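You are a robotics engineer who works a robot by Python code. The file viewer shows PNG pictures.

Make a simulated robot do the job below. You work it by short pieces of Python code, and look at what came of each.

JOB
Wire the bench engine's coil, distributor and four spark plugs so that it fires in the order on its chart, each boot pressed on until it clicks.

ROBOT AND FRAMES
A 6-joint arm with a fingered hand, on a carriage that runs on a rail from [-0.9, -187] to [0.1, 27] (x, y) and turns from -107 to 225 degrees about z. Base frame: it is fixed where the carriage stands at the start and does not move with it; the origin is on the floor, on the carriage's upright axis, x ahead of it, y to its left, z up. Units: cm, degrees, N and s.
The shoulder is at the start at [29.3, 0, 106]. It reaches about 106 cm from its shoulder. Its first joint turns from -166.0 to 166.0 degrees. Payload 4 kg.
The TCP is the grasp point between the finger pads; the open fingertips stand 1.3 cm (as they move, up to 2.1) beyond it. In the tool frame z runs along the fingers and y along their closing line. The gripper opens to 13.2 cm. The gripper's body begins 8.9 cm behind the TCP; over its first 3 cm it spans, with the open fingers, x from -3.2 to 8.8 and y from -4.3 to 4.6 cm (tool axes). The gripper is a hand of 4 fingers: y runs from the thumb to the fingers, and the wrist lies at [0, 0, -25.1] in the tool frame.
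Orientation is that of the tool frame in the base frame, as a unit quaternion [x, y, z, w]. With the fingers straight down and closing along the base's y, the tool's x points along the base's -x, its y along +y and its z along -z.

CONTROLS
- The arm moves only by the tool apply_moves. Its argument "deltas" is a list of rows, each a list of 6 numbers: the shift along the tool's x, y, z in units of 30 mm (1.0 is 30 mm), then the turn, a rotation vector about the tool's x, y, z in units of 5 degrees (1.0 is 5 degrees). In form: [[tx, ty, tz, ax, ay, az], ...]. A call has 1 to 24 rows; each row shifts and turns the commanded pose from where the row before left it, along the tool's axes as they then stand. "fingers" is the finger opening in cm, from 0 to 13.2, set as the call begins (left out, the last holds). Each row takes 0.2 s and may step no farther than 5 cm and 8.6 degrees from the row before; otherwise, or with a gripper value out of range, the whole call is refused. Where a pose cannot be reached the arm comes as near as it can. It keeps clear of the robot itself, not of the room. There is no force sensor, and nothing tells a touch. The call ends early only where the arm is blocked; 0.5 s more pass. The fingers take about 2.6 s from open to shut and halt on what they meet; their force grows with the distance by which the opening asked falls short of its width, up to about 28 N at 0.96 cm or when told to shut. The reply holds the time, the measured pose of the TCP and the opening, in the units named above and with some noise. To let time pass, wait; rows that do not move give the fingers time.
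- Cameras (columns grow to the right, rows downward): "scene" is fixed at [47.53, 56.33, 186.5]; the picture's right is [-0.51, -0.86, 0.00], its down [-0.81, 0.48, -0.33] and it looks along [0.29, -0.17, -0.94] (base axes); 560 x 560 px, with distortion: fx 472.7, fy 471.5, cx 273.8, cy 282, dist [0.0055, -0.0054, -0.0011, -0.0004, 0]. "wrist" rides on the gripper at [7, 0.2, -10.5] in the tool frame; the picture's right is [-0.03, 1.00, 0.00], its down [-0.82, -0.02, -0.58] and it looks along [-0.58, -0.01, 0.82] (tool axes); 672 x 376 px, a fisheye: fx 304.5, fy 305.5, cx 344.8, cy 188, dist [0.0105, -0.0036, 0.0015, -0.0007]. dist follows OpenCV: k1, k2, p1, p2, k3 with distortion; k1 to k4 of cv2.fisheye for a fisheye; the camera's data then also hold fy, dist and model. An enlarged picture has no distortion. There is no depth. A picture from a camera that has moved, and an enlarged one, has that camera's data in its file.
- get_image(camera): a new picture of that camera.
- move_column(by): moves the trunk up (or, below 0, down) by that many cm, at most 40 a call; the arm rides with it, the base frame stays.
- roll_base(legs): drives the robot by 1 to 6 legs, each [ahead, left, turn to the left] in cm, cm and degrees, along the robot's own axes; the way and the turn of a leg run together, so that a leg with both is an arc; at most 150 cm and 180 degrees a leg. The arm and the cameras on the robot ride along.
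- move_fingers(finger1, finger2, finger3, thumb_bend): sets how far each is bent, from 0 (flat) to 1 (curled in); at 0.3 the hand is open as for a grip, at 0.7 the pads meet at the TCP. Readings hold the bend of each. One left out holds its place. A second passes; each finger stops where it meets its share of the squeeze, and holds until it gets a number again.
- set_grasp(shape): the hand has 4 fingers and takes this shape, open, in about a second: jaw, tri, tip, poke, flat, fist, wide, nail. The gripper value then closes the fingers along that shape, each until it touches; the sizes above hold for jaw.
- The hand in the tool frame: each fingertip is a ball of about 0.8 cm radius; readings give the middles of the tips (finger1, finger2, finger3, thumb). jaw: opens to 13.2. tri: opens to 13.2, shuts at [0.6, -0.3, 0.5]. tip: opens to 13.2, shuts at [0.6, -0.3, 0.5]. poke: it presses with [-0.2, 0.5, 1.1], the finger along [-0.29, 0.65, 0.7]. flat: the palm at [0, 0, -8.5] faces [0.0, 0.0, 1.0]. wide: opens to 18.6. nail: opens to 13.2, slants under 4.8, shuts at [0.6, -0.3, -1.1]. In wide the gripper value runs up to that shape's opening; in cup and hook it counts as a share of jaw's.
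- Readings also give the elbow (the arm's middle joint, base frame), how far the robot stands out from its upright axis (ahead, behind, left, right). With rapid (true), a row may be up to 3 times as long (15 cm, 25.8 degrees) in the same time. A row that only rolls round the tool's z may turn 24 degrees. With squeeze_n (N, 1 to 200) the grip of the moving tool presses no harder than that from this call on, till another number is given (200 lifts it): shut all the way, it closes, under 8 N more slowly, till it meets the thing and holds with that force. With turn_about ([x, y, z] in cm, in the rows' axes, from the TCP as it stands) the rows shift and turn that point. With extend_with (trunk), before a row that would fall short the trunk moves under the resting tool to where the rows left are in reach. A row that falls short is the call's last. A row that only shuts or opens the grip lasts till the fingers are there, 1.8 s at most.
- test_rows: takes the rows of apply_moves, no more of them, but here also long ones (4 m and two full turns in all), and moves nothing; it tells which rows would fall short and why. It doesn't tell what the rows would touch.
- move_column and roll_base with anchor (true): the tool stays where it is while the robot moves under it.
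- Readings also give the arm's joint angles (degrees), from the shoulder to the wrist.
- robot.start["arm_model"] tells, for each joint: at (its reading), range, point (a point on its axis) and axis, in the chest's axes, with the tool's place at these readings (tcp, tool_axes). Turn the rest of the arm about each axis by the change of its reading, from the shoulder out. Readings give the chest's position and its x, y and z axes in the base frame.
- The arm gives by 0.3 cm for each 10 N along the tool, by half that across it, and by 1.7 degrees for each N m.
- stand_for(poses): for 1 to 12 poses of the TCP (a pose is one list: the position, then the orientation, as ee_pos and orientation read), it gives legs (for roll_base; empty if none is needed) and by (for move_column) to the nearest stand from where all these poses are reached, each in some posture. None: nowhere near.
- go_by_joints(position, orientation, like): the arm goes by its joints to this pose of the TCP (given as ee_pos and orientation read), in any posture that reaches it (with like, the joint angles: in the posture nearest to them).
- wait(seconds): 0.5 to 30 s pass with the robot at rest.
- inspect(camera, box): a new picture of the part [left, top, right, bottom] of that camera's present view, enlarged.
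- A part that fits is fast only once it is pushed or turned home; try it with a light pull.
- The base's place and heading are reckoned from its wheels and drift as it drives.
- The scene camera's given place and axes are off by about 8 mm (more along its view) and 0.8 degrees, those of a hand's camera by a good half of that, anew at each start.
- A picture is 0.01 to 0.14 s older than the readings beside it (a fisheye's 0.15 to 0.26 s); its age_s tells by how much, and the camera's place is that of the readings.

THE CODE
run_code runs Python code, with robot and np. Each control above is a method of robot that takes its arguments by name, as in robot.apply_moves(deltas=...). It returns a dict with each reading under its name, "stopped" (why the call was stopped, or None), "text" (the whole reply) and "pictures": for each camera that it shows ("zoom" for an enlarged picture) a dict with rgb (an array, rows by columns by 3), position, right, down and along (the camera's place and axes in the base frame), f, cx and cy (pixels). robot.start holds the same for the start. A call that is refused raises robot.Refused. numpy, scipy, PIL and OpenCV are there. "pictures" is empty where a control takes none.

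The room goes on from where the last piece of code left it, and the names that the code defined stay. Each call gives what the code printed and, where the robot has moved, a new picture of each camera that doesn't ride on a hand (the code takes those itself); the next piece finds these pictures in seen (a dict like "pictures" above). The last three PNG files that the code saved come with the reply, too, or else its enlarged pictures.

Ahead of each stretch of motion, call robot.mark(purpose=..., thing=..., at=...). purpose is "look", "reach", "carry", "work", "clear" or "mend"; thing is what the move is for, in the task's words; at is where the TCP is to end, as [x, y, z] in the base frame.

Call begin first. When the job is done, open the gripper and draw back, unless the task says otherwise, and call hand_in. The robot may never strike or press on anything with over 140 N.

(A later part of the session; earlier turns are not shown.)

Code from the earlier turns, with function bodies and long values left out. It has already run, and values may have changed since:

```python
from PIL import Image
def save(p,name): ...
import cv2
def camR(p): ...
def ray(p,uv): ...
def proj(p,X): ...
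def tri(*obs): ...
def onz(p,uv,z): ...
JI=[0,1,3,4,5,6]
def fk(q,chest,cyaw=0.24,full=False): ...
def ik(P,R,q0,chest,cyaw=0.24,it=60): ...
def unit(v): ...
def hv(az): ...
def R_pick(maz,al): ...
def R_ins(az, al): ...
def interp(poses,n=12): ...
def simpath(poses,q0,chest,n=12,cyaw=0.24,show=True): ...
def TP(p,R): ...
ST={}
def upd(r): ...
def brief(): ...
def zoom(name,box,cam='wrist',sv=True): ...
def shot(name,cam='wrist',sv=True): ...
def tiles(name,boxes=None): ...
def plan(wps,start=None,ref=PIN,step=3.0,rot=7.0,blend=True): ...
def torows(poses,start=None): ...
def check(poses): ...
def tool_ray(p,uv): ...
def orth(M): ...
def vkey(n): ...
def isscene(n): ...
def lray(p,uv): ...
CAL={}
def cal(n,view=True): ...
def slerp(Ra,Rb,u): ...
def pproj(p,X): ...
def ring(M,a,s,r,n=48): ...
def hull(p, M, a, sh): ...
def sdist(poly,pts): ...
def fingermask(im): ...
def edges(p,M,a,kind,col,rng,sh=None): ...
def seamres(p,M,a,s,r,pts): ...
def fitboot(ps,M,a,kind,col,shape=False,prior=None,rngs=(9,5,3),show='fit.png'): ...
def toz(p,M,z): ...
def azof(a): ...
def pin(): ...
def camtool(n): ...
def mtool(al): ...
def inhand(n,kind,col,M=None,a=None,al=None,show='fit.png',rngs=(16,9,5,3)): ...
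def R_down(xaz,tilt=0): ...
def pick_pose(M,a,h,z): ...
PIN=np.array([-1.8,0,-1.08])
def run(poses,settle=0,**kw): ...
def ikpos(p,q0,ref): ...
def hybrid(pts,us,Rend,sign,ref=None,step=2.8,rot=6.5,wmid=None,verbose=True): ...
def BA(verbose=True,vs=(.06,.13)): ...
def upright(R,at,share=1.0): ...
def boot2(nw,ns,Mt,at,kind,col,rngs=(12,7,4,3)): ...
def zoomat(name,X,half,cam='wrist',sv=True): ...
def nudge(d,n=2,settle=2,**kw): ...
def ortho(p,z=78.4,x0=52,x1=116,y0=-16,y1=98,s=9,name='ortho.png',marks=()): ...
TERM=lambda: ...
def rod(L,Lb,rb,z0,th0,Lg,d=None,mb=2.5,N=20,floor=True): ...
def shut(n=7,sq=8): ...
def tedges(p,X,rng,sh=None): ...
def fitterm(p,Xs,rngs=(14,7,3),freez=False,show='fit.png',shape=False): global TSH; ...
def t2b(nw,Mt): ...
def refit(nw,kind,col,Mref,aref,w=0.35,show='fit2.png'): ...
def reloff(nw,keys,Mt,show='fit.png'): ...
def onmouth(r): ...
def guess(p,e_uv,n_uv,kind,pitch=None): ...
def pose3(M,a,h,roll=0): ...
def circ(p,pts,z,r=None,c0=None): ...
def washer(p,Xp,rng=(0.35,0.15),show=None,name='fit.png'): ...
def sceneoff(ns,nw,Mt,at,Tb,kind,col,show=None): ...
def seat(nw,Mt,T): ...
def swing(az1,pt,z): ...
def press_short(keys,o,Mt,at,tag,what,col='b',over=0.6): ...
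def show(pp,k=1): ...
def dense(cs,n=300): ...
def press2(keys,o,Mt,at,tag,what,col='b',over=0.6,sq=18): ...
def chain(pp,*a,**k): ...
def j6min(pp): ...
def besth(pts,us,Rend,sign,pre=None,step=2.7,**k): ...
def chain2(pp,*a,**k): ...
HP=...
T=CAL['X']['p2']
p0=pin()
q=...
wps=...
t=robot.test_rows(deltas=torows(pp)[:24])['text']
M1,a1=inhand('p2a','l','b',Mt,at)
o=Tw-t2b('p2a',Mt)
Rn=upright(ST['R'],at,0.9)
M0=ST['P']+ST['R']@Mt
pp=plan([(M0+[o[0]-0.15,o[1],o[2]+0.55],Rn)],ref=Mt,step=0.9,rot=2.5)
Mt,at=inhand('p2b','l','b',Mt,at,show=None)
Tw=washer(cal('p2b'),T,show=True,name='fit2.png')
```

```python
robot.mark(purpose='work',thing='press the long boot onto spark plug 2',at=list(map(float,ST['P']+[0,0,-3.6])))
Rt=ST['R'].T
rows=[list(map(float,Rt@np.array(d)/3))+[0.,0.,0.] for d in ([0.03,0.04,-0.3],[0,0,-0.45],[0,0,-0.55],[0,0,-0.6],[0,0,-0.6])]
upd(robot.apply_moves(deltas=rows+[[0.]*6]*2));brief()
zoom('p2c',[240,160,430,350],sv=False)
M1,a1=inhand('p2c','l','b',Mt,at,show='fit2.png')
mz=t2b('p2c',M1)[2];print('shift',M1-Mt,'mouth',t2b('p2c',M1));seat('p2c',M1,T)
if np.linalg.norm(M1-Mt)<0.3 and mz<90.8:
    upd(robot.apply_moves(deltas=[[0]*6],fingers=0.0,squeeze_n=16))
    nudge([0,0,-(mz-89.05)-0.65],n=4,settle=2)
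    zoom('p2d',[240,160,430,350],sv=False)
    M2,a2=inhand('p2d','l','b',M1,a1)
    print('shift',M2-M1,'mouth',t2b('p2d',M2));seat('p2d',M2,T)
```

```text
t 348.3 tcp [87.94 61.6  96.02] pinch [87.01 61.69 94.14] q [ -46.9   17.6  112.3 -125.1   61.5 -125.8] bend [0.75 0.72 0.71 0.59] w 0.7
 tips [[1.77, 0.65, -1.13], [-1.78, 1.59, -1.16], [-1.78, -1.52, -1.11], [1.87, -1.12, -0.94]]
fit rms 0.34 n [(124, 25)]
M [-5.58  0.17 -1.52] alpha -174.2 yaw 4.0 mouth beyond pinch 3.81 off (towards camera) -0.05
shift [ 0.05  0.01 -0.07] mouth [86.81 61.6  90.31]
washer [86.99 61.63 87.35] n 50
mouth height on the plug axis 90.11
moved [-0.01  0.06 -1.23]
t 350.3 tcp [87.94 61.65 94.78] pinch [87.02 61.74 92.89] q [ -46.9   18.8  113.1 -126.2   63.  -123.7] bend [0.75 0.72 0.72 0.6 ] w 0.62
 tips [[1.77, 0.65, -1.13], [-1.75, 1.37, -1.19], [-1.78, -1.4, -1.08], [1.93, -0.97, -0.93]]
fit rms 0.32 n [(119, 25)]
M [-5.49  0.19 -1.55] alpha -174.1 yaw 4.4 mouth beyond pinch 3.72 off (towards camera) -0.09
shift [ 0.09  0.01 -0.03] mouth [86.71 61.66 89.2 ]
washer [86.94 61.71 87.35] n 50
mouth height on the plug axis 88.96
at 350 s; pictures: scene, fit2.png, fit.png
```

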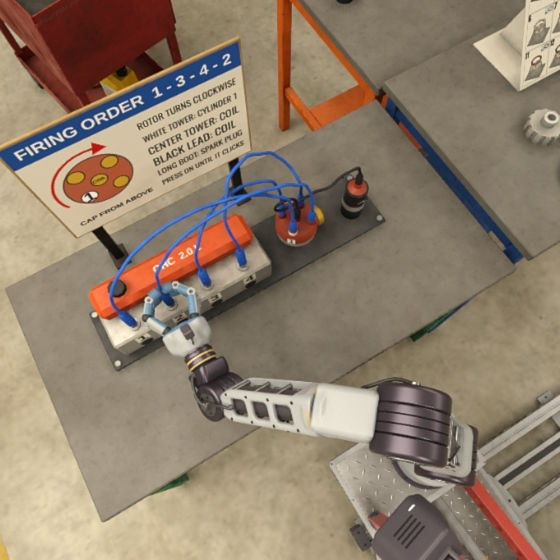

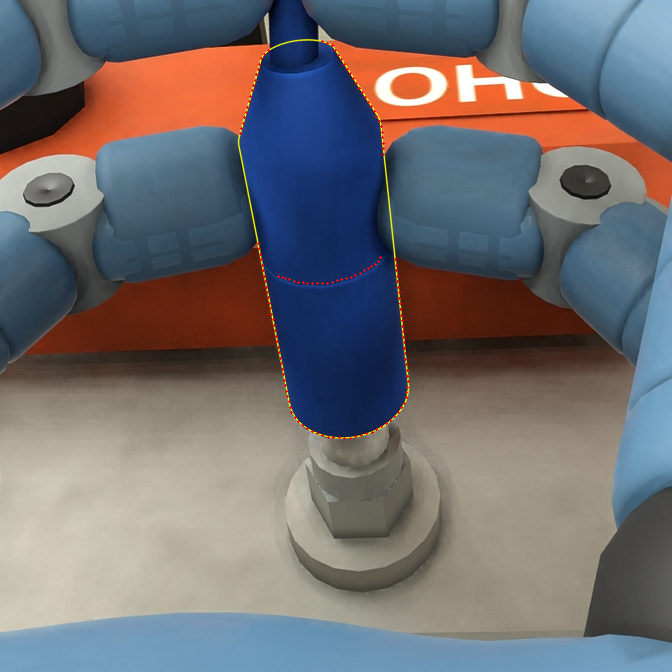

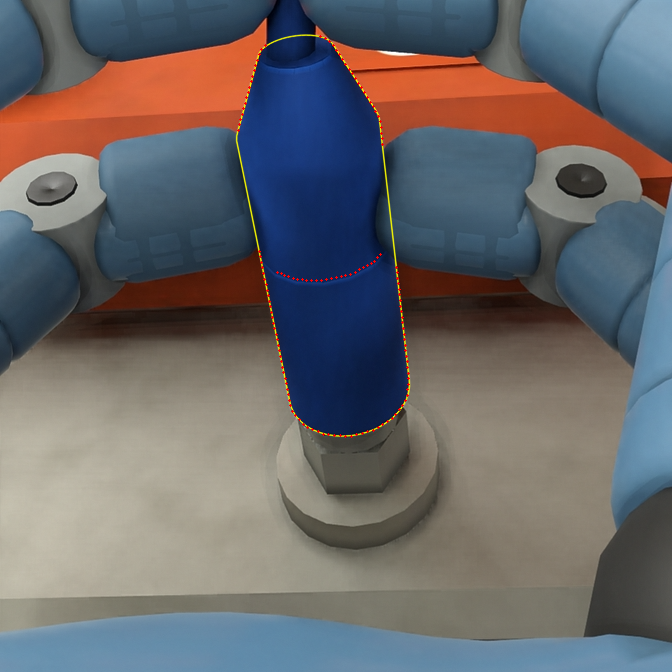

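```python
robot.mark(purpose='work',thing='light pull on the boot of spark plug 2',at=list(map(float,ST['P']+[0,0,0.6])))
nudge([0,0,1.3],n=4,fingers=0.0,squeeze_n=4)
zoom('p2e',[240,160,430,350],sv=False)
M3,a3=inhand('p2e','l','b',M2,a2,show='fit2.png')
print('shift',M3-M2,'mouth',t2b('p2e',M3));seat('p2e',M3,T)
p0=pin();z_=ST['R'][:,2]
pp=plan([(p0-z_*2.4+[0,0,0.8],ST['R']),(p0-z_*7+[0,-0.5,2.5],R_pick(0,90)),([73,59,99],R_pick(-10,84))],ref=PIN,step=2.4,rot=5);print(check(pp));show(pp,2)
```

```text
moved [-0.08 -0.05  0.24]
t 351.9 tcp [87.86 61.6  95.02] pinch [86.93 61.68 93.14] q [ -46.9   18.5  112.9 -125.7   62.4 -124.7] bend [0.75 0.71 0.71 0.59] w 0.66
 tips [[1.78, 0.7, -1.07], [-1.83, 1.49, -1.2], [-1.68, -1.47, -1.13], [1.9, -1.07, -0.95]]
fit rms 0.32 n [(124, 25)]
M [-5.66  0.23 -1.51] alpha -174.2 yaw 4.2 mouth beyond pinch 3.89 off (towards camera) -0.04
shift [-0.17  0.04  0.04] mouth [86.9  61.62 89.2 ]
washer [87.12 61.67 87.35] n 50
mouth height on the plug axis 88.96
rows 7 end [ -62.    4.  115.  -93.   72. -152.] min [ -62.    4.  113. -126.   62. -152.] max [ -47.   18.  118.  -93.   72. -125.] maxstep 6.0 err 0.0
True
[84.8 61.6 93.7] [60.7 61.2 93.7] [ -49.   16.  115. -124.   63. -126.]
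[80.6 61.1 95. ] [56.5 61.1 96.5] [ -53.   11.  118. -115.   63. -134.]
[76.7 60.1 96.9] [52.9 62.  99.8] [ -58.    7.  117. -104.   66. -144.]
[73. 59. 99.] [ 49.7  63.1 103.3] [ -62.    4.  115.  -93.   72. -152.]
at 352 s; pictures: scene, fit2.png
```

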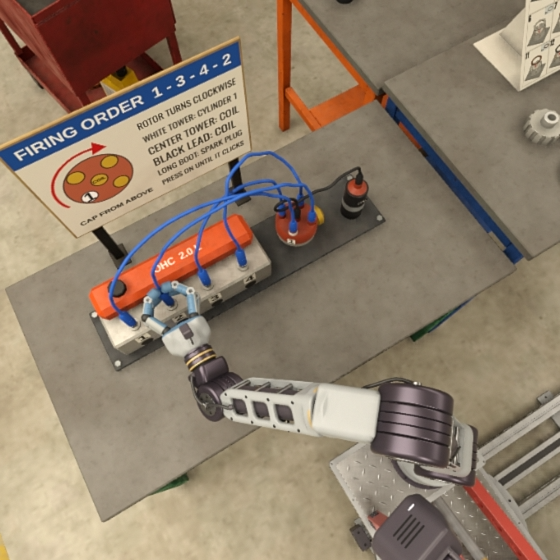

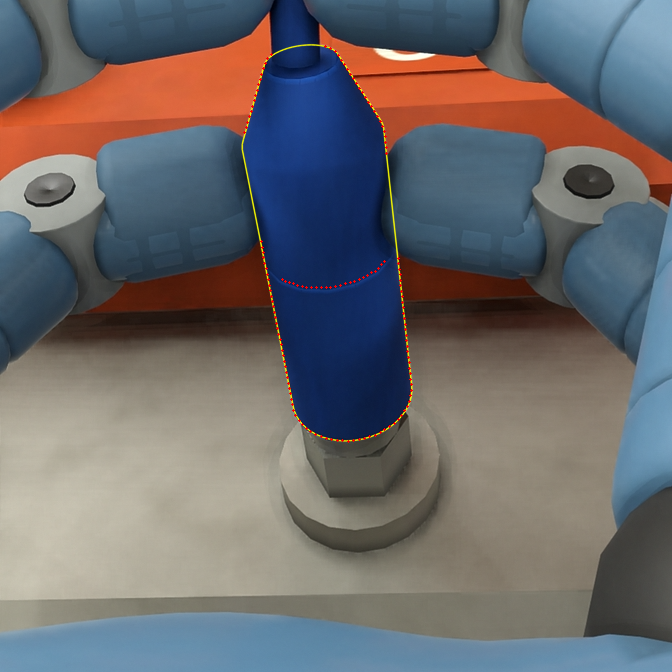

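```python
robot.mark(purpose='clear',thing='let go of the boot on spark plug 2 and draw back',at=list(map(float,pp[-1][0])))
upd(robot.apply_moves(deltas=[[0.]*6]*3,fingers=3.3,squeeze_n=8));brief()
p0=pin();z_=ST['R'][:,2]
pp=plan([(p0-z_*2.4+[0,0,0.6],ST['R']),(p0-z_*7+[0,-0.5,2.3],R_pick(0,90)),([71,58,98],R_pick(-10,88))],ref=PIN,step=2.4,rot=5)
assert check(pp)
rows=torows(pp)
upd(robot.apply_moves(deltas=rows[:3]))
upd(robot.apply_moves(deltas=rows[3:]+[[0.]*6]*3,fingers=9.0));brief()
shot('w')
zoom('f1',[95,135,385,365],'scene')
zoom('f2',[265,160,385,260],'scene')
```

```text
t 353.5 tcp [87.92 61.62 95.36] pinch [87.   61.7  93.48] q [ -46.9   18.4  112.6 -125.7   62.3 -124.8] bend [0.65 0.65 0.64 0.49] w 3.15
 tips [[1.8, 2.5, -1.18], [-1.79, 2.38, -1.12], [-1.89, -2.46, -1.07], [1.92, -2.44, -1.02]]
rows 8 end [ -64.    3.  120.  -97.   76. -146.] min [ -64.    3.  113. -126.   62. -146.] max [ -47.   18.  120.  -97.   76. -125.] maxstep 4.6 err 0.0
t 356.2 tcp [72.06 57.67 99.84] pinch [70.93 57.86 98.08] q [ -64.4    3.3  119.9  -96.6   76.1 -146.5] bend [0.43 0.43 0.43 0.43] w 8.83
 tips [[1.75, 5.19, 0.53], [-1.86, 5.21, 0.54], [-1.74, -5.35, 0.46], [1.86, -5.3, 0.48]]
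at 356 s; pictures: scene, w.png, f1.png, f2.png
```

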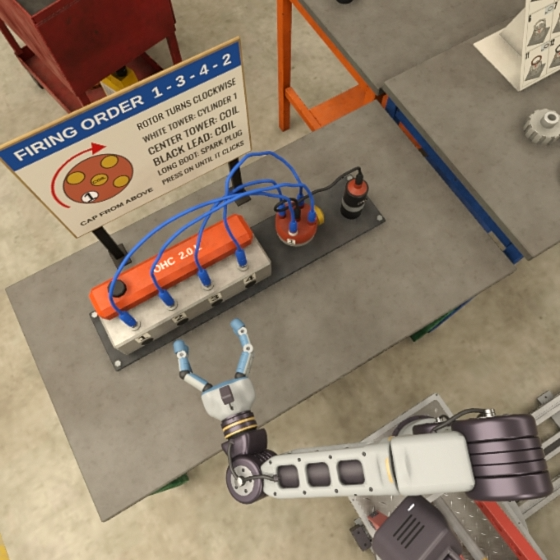

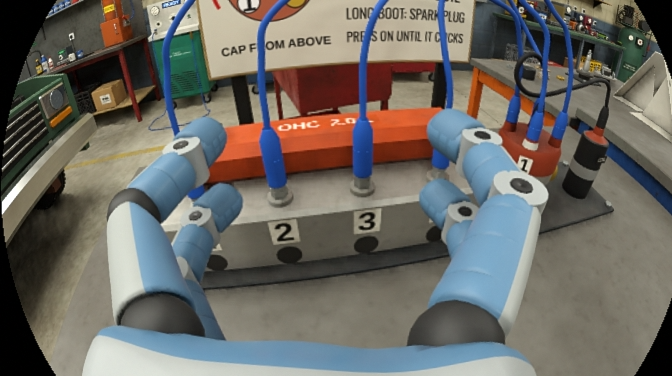

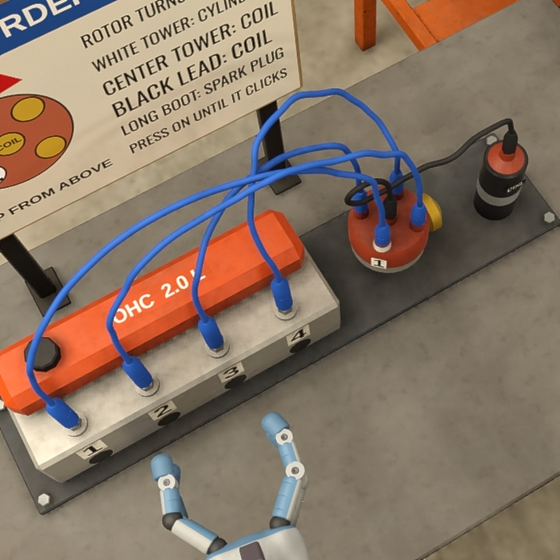

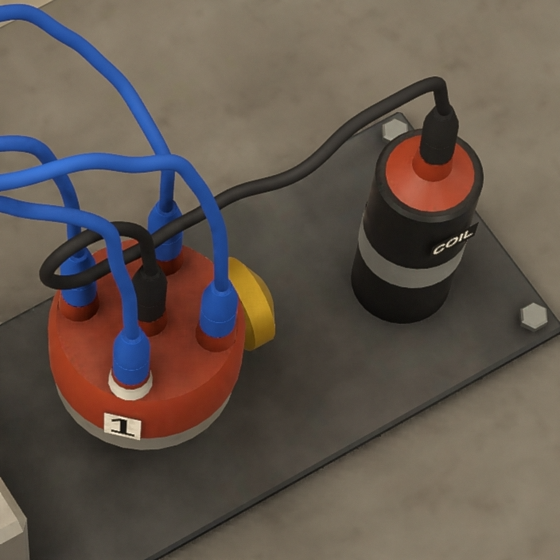

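```python
zoom('chart',[0,30,255,245],'scene')
tiles=[]
for k in ['p1','p2','p3','p4','coil','ctr','t1','t3','t4','t2']:
    X=CAL['X'][k].copy();zs=88.95 if k[0]=='p' else 91.6
    zoomat('f'+k,np.r_[X[:2],zs+0.8],14,'scene',sv=False);p=cal('f'+k)
    o_=p['rgb'].copy();r_=0.97 if k[0]=='p' else 0.83
    pts=np.array([[X[0]+r_*np.cos(t),X[1]+r_*np.sin(t),zs] for t in np.linspace(0,2*np.pi,40)])
    for q in pproj(p,pts)[::2]:cv2.circle(o_,tuple(np.round(q).astype(int).tolist()),2,(255,255,0),-1)
    o_=cv2.resize(o_,(300,300),interpolation=cv2.INTER_AREA);cv2.putText(o_,k,(5,22),0,0.8,(255,255,255),2);tiles.append(o_)
Image.fromarray(np.vstack([np.hstack(tiles[:5]),np.hstack(tiles[5:])])).save('seats.png')
zoom('fw',[470,40,630,200])
```

```text
at 356 s; pictures: chart.png, seats.png, fw.png
```

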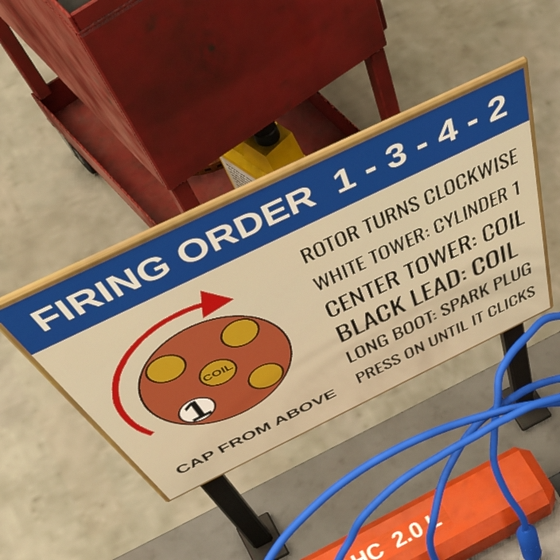

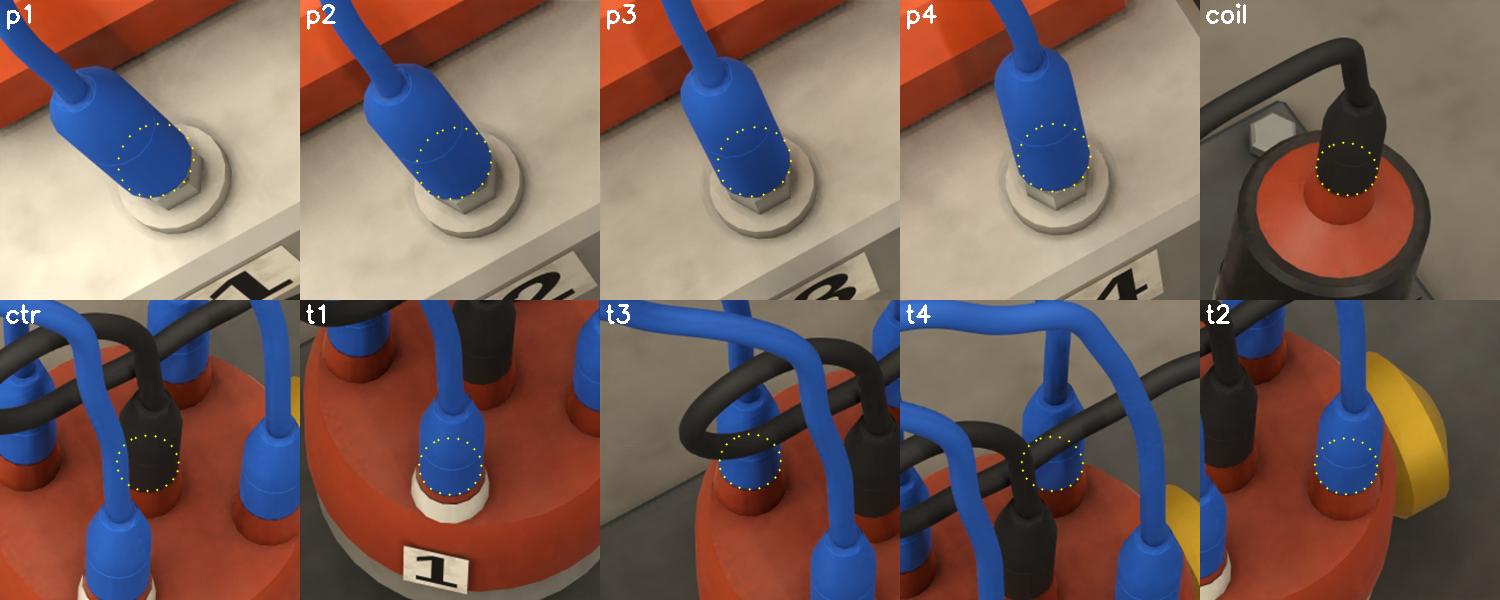

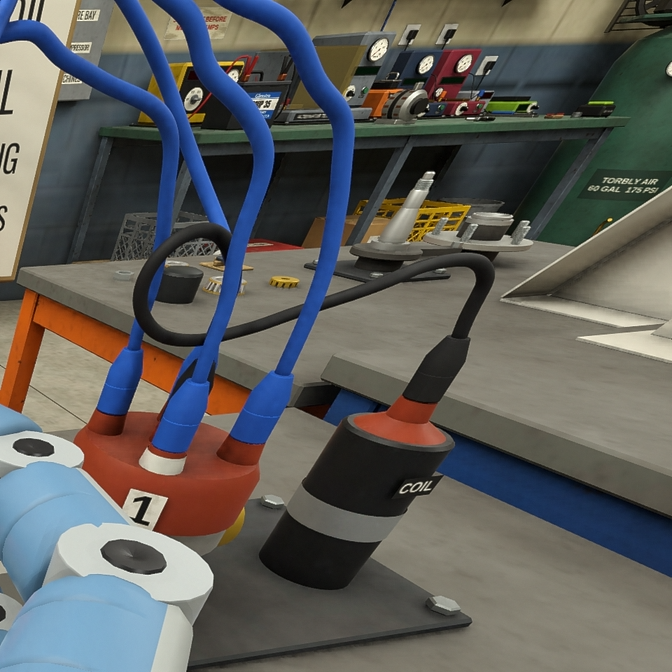

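Request:
hand_in()

```text
Handed in.
```

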